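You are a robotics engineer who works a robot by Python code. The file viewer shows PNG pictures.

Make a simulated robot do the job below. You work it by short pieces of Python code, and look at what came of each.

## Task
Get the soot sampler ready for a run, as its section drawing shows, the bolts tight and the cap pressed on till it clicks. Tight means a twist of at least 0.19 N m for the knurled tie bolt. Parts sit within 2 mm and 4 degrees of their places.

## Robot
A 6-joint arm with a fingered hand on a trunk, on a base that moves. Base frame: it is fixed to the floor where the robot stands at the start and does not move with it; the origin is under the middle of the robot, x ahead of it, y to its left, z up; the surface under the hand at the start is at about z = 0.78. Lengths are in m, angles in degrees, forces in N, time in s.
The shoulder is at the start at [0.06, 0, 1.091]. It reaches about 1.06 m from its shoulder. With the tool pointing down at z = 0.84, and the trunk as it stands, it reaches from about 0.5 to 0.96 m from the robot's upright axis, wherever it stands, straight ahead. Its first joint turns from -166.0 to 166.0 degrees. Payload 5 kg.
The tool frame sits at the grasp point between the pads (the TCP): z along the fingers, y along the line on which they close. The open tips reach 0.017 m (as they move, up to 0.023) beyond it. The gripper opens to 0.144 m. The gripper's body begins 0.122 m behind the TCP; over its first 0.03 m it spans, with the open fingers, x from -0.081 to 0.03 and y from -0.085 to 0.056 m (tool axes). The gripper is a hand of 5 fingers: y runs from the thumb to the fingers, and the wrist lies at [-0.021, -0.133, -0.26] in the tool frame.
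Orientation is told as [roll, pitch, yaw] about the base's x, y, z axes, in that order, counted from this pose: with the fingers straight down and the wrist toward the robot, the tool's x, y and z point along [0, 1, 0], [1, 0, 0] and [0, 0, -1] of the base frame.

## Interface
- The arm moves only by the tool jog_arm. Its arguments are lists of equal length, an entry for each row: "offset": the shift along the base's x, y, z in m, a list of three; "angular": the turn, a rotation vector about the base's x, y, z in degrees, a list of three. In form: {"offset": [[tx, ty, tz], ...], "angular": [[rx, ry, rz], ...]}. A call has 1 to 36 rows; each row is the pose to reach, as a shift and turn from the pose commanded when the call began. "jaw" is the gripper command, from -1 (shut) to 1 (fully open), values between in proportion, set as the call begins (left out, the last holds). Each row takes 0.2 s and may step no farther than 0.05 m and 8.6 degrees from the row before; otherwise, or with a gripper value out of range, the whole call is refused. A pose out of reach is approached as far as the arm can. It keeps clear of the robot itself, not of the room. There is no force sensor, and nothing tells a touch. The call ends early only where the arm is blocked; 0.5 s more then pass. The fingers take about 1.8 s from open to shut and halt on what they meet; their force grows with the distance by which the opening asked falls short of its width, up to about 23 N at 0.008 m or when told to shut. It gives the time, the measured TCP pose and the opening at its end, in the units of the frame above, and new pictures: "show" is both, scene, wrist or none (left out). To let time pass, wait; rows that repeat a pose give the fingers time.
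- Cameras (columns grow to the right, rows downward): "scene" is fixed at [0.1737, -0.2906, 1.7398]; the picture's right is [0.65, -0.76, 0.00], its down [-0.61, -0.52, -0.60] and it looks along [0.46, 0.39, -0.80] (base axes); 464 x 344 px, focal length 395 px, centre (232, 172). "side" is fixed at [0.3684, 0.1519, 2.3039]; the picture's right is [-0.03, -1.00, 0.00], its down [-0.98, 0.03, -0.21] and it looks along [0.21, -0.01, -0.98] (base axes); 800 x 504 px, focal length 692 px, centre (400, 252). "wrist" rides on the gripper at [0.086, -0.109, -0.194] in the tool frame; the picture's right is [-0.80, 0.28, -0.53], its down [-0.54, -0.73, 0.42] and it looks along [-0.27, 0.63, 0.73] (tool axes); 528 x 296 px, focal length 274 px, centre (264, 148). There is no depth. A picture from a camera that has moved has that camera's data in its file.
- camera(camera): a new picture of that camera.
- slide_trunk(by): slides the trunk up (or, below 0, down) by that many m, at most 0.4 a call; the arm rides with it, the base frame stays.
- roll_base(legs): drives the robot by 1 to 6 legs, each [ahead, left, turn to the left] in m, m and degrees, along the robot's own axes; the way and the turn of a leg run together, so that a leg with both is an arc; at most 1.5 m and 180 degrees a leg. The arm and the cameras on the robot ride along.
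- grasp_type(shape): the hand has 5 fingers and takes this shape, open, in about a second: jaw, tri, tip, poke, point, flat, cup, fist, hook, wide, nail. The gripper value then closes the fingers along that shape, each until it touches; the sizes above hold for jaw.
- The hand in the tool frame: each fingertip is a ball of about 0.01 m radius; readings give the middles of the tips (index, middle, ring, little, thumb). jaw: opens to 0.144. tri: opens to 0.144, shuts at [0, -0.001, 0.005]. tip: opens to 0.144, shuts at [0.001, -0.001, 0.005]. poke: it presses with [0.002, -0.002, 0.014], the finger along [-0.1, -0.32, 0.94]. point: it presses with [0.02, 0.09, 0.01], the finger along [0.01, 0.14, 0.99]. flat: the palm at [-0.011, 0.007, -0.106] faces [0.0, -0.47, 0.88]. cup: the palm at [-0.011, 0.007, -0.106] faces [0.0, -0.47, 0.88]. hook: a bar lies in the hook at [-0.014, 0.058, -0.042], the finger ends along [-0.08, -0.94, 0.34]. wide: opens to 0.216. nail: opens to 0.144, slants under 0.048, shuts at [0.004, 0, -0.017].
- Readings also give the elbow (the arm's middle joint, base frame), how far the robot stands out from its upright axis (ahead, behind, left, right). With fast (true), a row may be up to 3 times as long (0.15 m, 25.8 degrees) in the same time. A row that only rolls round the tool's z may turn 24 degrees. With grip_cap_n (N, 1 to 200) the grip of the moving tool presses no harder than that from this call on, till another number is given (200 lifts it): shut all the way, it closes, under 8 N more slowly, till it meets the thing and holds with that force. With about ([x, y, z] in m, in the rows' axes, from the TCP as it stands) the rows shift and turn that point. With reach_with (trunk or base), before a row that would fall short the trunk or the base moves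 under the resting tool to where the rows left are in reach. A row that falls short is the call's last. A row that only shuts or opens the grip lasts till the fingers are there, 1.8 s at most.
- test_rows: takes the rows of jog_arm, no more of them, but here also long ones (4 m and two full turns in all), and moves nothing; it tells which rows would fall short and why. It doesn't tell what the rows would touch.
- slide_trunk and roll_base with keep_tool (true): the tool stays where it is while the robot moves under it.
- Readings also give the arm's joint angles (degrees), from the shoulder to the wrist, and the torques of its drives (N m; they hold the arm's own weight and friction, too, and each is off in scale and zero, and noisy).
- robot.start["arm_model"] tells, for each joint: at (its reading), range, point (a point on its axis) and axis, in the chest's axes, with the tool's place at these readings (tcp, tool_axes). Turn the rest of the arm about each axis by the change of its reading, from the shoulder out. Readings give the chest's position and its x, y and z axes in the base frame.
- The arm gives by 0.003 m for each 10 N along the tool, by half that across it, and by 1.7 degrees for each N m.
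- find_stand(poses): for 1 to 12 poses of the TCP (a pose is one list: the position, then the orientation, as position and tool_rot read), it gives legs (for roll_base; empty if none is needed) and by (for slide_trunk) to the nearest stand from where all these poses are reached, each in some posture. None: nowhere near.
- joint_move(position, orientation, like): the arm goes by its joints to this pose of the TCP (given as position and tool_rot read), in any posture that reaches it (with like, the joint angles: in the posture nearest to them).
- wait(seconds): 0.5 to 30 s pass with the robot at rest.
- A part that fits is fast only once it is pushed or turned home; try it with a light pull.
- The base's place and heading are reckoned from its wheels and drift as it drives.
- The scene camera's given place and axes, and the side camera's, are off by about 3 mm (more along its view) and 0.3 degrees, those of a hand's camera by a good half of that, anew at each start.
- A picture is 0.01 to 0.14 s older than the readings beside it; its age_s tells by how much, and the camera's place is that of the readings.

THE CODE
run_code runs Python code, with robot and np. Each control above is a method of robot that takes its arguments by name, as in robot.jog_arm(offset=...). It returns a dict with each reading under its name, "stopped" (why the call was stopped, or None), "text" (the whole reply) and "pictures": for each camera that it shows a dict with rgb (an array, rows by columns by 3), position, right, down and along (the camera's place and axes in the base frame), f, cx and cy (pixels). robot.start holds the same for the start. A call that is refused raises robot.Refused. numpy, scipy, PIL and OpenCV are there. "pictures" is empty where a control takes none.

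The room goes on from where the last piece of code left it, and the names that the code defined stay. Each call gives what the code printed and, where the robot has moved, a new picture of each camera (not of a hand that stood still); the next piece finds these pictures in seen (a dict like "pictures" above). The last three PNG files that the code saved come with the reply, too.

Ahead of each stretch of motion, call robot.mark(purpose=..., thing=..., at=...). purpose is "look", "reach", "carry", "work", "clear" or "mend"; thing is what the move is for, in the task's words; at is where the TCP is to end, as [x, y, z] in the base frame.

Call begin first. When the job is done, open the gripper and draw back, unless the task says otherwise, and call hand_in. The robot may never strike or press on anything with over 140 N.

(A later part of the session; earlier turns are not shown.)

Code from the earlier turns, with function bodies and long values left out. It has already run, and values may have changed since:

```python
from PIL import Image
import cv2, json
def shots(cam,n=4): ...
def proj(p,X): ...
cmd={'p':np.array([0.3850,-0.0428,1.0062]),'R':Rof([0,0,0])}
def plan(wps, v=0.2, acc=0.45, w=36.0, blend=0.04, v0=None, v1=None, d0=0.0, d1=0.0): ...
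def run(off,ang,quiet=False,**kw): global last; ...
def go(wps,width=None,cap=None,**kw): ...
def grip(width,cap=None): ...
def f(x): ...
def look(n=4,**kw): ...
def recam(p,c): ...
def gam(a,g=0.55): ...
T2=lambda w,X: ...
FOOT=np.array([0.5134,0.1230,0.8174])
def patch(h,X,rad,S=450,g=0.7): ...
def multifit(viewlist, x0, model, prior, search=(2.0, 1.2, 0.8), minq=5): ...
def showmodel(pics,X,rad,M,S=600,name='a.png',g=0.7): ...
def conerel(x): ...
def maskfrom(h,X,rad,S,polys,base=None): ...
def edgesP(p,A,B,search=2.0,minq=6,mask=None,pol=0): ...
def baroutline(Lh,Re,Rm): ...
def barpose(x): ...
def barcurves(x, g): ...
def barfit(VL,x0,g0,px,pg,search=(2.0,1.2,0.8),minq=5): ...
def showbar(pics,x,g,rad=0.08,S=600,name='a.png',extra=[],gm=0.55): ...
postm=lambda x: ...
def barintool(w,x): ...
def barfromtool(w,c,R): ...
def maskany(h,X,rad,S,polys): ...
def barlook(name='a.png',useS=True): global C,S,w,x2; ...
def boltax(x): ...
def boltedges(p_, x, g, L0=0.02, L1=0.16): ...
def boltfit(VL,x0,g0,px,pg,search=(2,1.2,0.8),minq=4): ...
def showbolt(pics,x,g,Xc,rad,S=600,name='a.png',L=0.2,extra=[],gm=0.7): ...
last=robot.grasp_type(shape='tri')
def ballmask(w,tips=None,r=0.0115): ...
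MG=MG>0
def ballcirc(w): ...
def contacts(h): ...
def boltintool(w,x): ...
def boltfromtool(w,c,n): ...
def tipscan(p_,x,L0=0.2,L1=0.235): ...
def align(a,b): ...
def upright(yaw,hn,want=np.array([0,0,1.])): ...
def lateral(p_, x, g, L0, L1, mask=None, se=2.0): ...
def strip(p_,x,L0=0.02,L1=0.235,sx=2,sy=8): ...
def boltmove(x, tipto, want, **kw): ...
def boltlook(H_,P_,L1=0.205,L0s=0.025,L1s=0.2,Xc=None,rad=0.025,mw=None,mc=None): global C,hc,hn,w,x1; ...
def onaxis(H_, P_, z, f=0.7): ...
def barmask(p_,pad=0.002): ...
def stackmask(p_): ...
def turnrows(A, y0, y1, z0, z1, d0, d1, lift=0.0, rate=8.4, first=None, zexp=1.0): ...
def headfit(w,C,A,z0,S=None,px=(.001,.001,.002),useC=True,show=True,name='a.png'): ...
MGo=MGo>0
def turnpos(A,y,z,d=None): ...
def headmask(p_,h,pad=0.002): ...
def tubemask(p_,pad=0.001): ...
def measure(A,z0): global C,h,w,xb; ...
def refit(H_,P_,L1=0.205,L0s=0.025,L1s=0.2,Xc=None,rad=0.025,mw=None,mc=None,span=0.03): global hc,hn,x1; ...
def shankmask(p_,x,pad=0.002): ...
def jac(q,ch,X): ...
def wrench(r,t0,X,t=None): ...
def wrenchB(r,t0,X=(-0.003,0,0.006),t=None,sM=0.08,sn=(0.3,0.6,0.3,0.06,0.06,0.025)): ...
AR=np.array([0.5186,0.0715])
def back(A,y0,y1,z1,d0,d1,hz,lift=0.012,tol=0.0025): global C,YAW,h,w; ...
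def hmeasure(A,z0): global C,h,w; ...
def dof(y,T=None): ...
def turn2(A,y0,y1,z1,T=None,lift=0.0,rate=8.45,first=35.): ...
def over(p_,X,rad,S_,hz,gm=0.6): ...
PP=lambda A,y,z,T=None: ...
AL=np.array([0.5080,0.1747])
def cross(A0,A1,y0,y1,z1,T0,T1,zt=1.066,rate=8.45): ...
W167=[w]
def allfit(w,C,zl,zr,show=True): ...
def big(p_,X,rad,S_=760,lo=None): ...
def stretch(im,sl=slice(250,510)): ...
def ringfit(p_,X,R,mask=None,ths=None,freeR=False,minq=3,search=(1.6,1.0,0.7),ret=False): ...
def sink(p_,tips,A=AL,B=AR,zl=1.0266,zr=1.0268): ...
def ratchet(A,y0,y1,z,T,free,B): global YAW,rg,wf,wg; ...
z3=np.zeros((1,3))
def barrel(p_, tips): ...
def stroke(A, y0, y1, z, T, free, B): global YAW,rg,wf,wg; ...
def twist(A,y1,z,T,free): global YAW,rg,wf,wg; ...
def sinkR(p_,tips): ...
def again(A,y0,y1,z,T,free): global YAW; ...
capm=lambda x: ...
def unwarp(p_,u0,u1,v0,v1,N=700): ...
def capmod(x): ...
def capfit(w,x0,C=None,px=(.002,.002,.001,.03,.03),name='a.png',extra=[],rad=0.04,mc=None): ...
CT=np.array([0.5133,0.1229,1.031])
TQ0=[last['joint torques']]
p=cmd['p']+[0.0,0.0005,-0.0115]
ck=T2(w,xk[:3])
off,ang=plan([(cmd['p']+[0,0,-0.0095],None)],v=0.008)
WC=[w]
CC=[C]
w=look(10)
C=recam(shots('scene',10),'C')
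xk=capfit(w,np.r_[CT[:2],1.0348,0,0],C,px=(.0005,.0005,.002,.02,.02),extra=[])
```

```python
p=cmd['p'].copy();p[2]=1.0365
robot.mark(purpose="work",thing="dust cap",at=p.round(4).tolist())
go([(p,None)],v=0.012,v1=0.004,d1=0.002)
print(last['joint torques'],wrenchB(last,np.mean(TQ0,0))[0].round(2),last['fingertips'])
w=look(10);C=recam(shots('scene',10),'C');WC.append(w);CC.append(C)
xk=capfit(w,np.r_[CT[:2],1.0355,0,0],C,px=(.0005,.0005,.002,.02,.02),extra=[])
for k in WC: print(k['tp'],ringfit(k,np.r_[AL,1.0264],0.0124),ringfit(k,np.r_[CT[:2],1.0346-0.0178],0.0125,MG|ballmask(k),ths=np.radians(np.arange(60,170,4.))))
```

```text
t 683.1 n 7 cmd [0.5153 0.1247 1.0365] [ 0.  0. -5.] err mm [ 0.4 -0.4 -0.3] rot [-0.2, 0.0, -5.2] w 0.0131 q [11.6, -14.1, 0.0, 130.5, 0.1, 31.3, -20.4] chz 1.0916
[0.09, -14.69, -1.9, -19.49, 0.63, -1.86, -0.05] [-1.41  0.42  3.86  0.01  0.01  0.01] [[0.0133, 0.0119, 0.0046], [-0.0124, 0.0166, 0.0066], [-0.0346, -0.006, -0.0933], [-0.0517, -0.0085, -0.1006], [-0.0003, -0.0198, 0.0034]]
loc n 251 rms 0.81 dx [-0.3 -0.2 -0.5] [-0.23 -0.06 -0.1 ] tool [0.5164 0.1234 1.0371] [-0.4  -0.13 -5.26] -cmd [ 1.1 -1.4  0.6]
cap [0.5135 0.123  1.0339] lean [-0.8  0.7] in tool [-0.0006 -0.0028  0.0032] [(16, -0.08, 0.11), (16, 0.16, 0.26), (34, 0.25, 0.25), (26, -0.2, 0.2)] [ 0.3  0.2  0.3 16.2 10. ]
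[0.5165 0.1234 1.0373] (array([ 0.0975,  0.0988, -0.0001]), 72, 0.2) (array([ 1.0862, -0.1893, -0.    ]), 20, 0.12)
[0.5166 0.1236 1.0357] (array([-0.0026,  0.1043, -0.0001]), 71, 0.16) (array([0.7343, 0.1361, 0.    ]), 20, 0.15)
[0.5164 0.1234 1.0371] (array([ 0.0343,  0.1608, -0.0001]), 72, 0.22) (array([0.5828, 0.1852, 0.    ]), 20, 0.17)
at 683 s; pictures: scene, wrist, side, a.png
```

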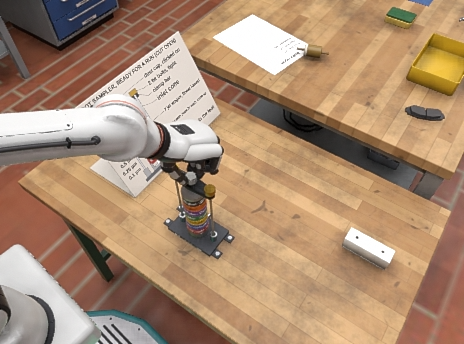

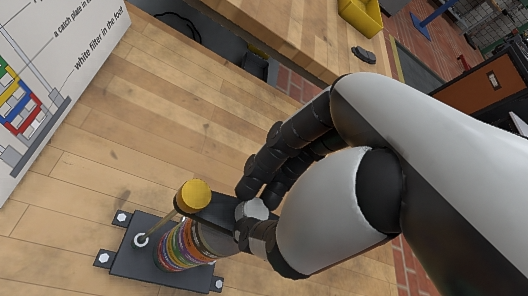

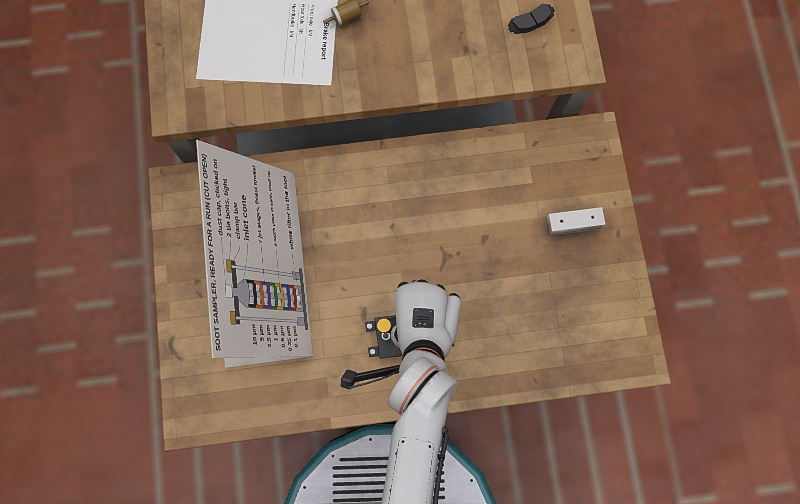

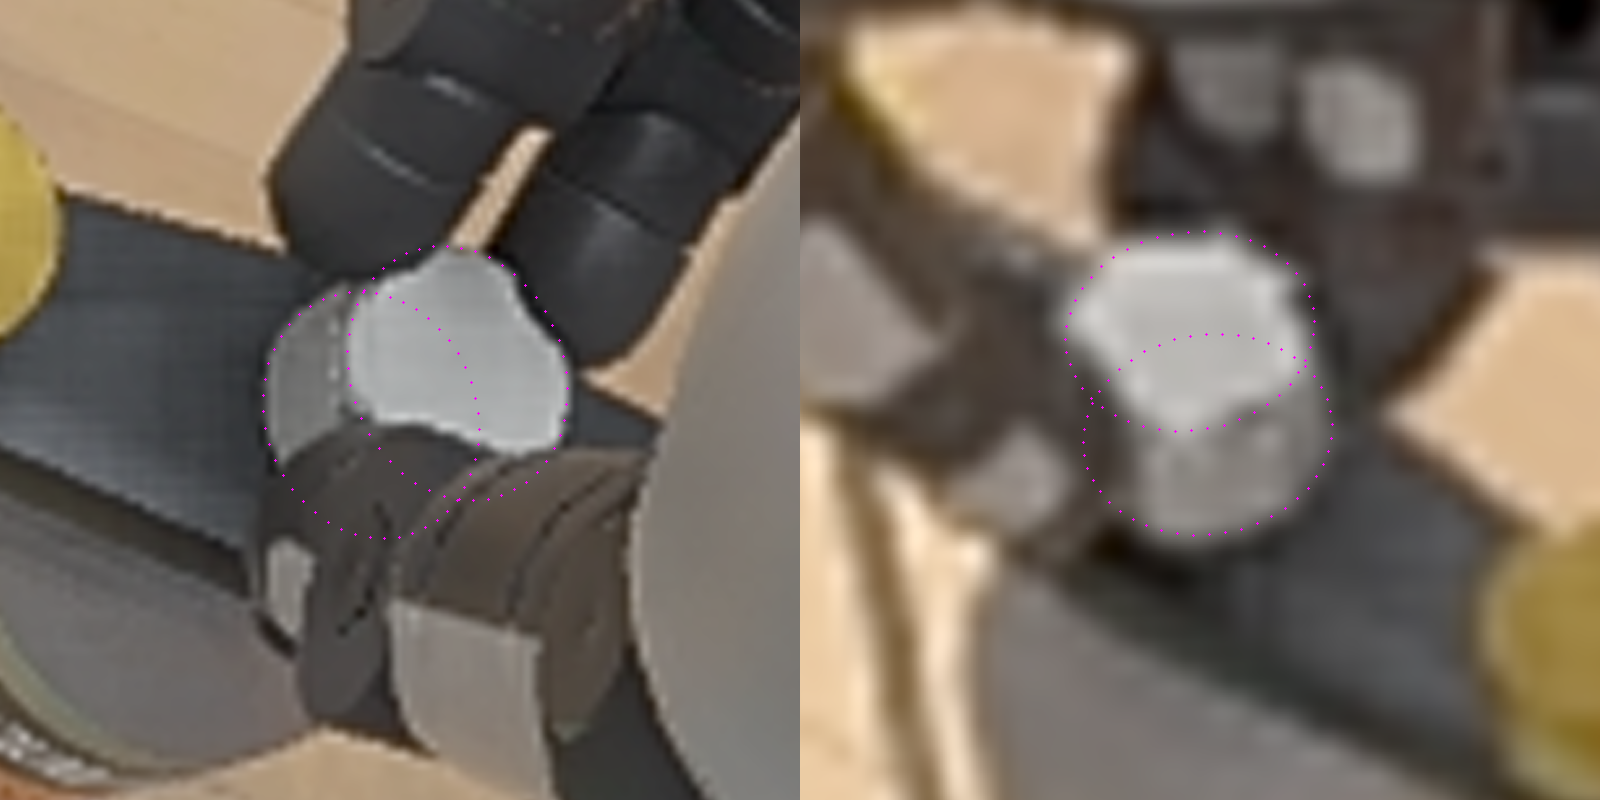

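```python
p=cmd['p']+[0,0,0.135]
robot.mark(purpose="clear",thing="dust cap",at=p.round(4).tolist())
grip(0.036)
go([(p,None)],width=0.06,v=0.15,v0=0.05,d0=0.015)
w=look(12);C=recam(shots('scene',16),'C');S=recam(shots('side',6),'S')
VL=[(w,[(0,0,180),(1,0,75)],MGo|ballmask(w),1.),(C,[(0,180,85),(1,0,70)],None,0.7)]
x,info,sd_=multifit(VL,np.r_[CT[:2],1.0345,0,0],capmod,[.001,.001,.002,.03,.03],search=(2,1.3,0.9),minq=3);print(x[:3],np.degrees(x[3:]),info,sd_)
showmodel([w,C],np.r_[CT[:2],1.0],0.085,capmod(x)[:2]+[(np.r_[AL,1.0264],0.0125,None),(np.r_[AR,1.0264],0.0125,None)],800,'a.png',0.8)
Image.fromarray(np.hstack([patch(C,np.r_[FOOT[:2],0.92],0.13,900,0.8)[0],patch(w,np.r_[FOOT[:2],0.93],0.11,900,0.8)[0]])).save('b.png')
```

```text
t 685.2 n 1 cmd [0.5153 0.1247 1.0365] [ 0.  0. -5.] err mm [-0.3  0.1 -0.6] rot [-0.2, -0.1, -5.2] w 0.0372 q [11.5, -14.1, 0.0, 130.4, 0.2, 31.3, -20.3] chz 1.0917
tips [0.0128, 0.0274, 0.005] [0.0003, -0.0288, 0.0038]
t 687.1 n 7 cmd [0.5153 0.1247 1.1715] [ 0.  0. -5.] err mm [-0.1  1.5 -0.1] rot [-0.2, -0.1, -5.2] w 0.0586 q [11.4, -18.6, 0.0, 115.1, -9.5, 54.4, -22.8] chz 1.0916
loc n 245 rms 0.62 dx [ 0.7  0.8 -0.4] [-0.2  -0.15 -0.03] tool [0.5165 0.1247 1.1722] [-0.35 -0.28 -5.29] -cmd [ 1.2 -0.1  0.7]
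[0.5133 0.123  1.0339] [-0.9612  0.0794] [(0, 72, 0.02, 0.15), (1, 30, 0.02, 0.1), (0, 34, 0.01, 0.12), (1, 28, -0.08, 0.08)] [0.0001 0.0001 0.0003 0.0107 0.0106]
at 687 s; pictures: scene, wrist, side, a.png, b.png
```

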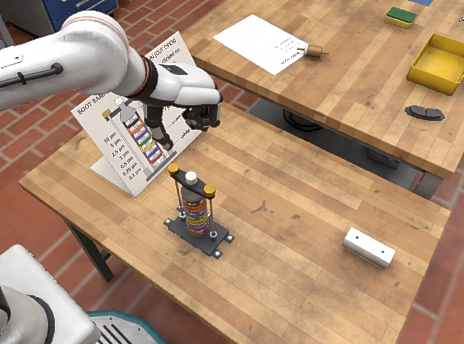

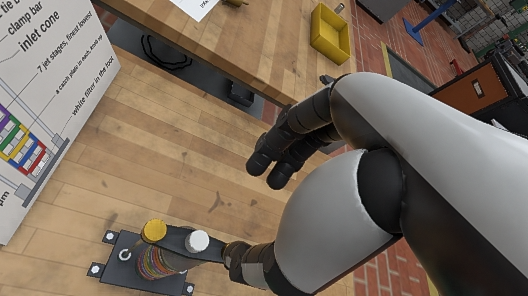

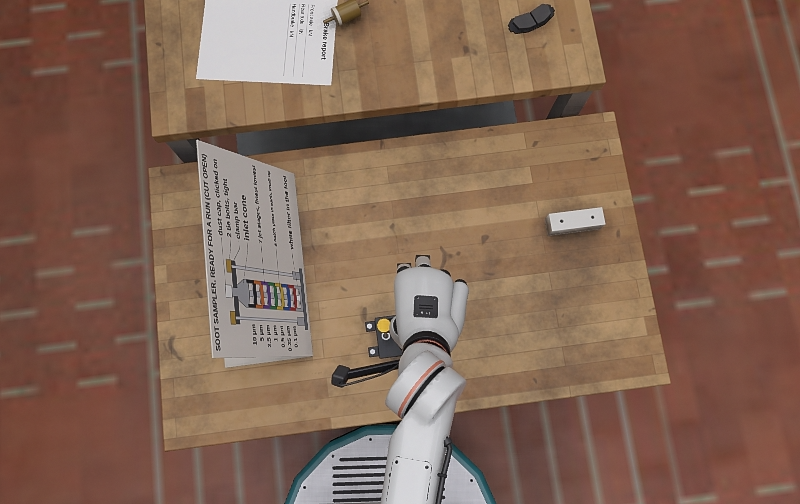

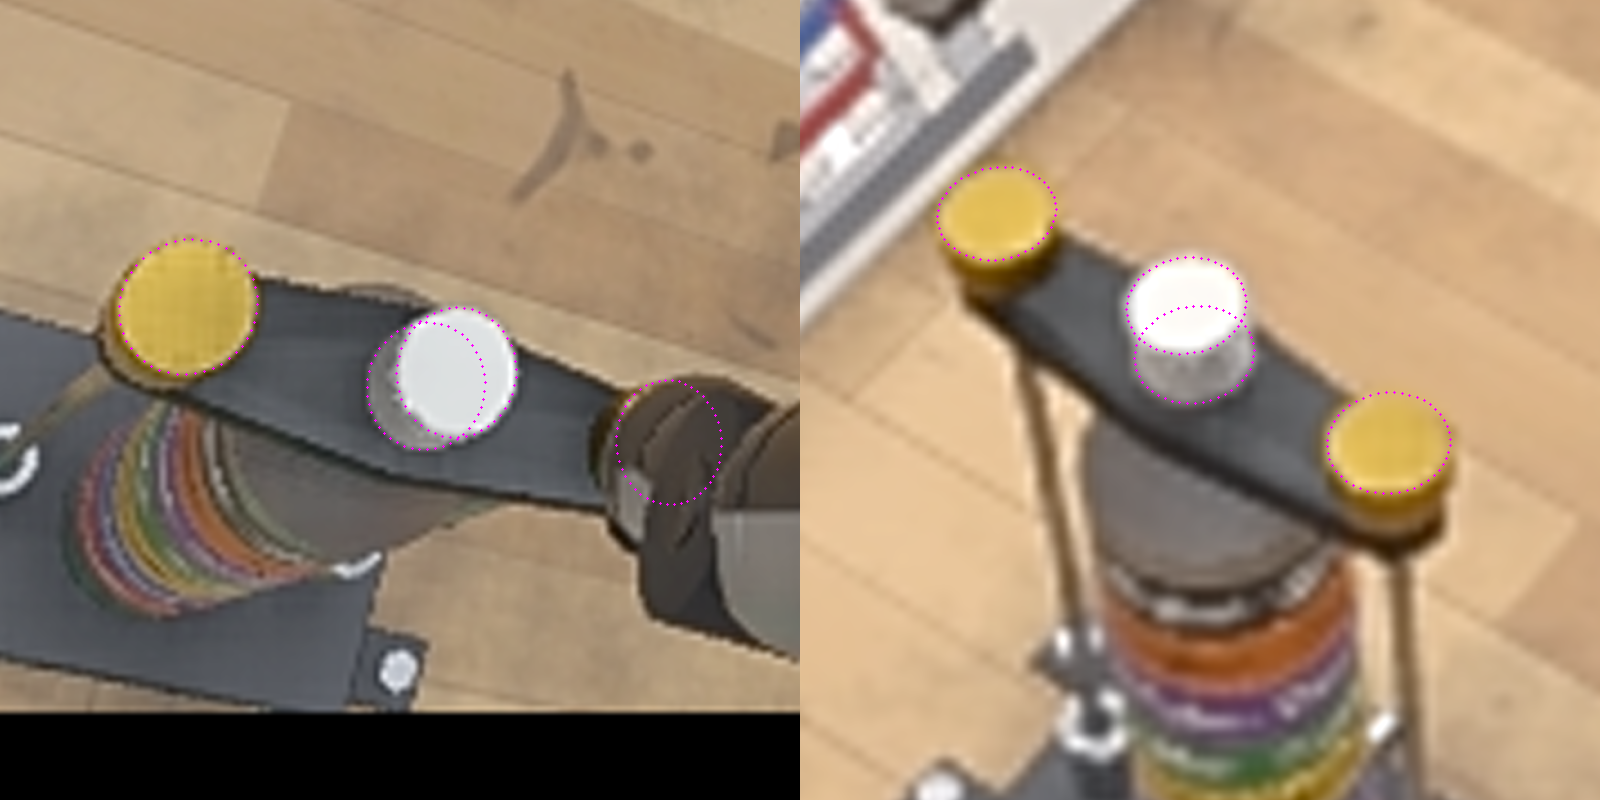

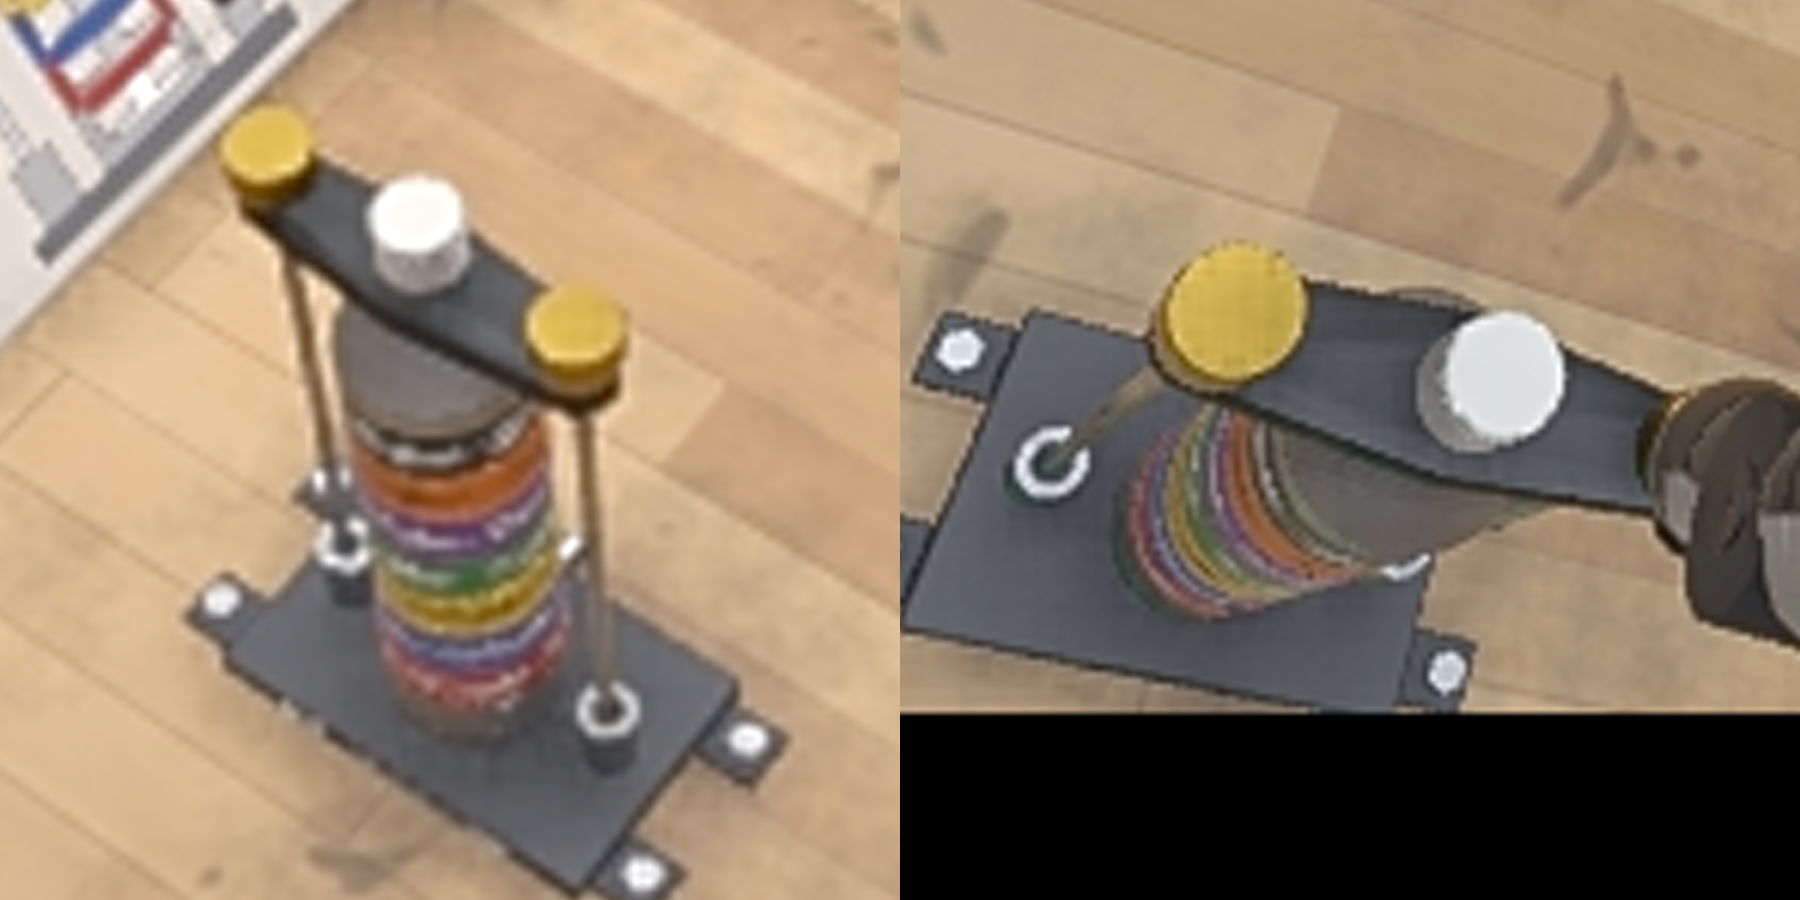

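```python
def silstrip(p_,R=0.029,z0=0.80,z1=0.975):
    zs=np.arange(z1,z0,-0.0004);c=np.r_[FOOT[:2],0];d=(p_['position']-c)*[1,1,0];D=np.linalg.norm(d);f=d/D;u=np.cross([0,0,1.],f);al=np.arccos(R/D);out=[]
    for sg in(-1,1):
        n=f*np.cos(al)+sg*u*np.sin(al);s=np.arange(-0.007,0.00701,0.0001)*sg
        X=c+n*(R+s[None,:,None])+zs[:,None,None]*np.array([0,0,1.])
        uv=proj(p_,X.reshape(-1,3)).reshape(len(zs),len(s),2).astype(np.float32)-0.5
        im=gam(cv2.remap(p_['rgb'],uv[...,0],uv[...,1],cv2.INTER_CUBIC),0.7).copy()
        im=cv2.resize(im,None,fx=1.8,fy=2);
        for o in(-2,0,2): im[::(3 if o==0 else 9),int((70+o*10)*1.8)]=(255,0,255) if o==0 else (0,255,255)
        out+= [im,np.full((im.shape[0],6,3),255,np.uint8)]
    return np.hstack(out+[np.zeros((im.shape[0],16,3),np.uint8)])
Image.fromarray(np.hstack([silstrip(k) for k in(C,W167[-1],WC[-1])])).save('a.png')
xb=allfit(w,C,1.0264,1.0264,show=False);print(FOOT,last['grip_width'],last['position'])
```

```text
bar [0.513  0.1233 1.0127] [95.36 -0.04 -0.02] ends 1.0127 1.0127 [(26, -0.09, 0.14), (49, -0.05, 0.08), (14, -0.21, 0.21), (45, -0.07, 0.07)]
head [0.508  0.1747 1.0256] [(18, 0.06, 0.15), (14, 0.05, 0.3)]
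head [0.5186 0.0715 1.0261] [(8, -0.06, 0.25)]
[0.5134 0.123  0.8174] 0.0586 [0.5152, 0.1262, 1.1714]
at 687 s; pictures: a.png
```

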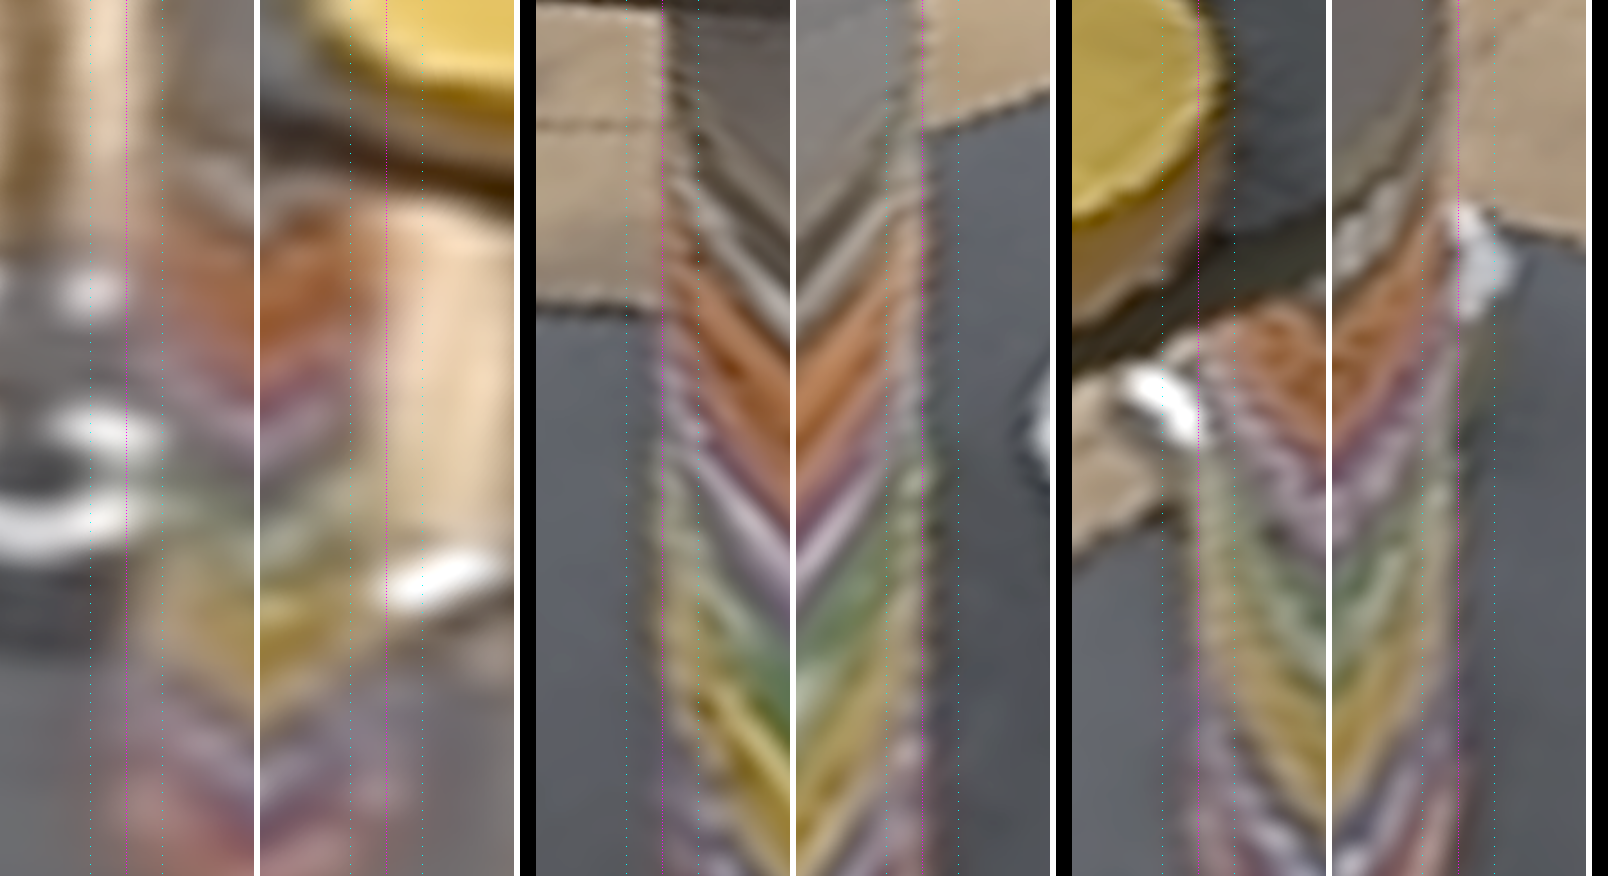

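Request:
hand_in()

```text
Handed in.
```

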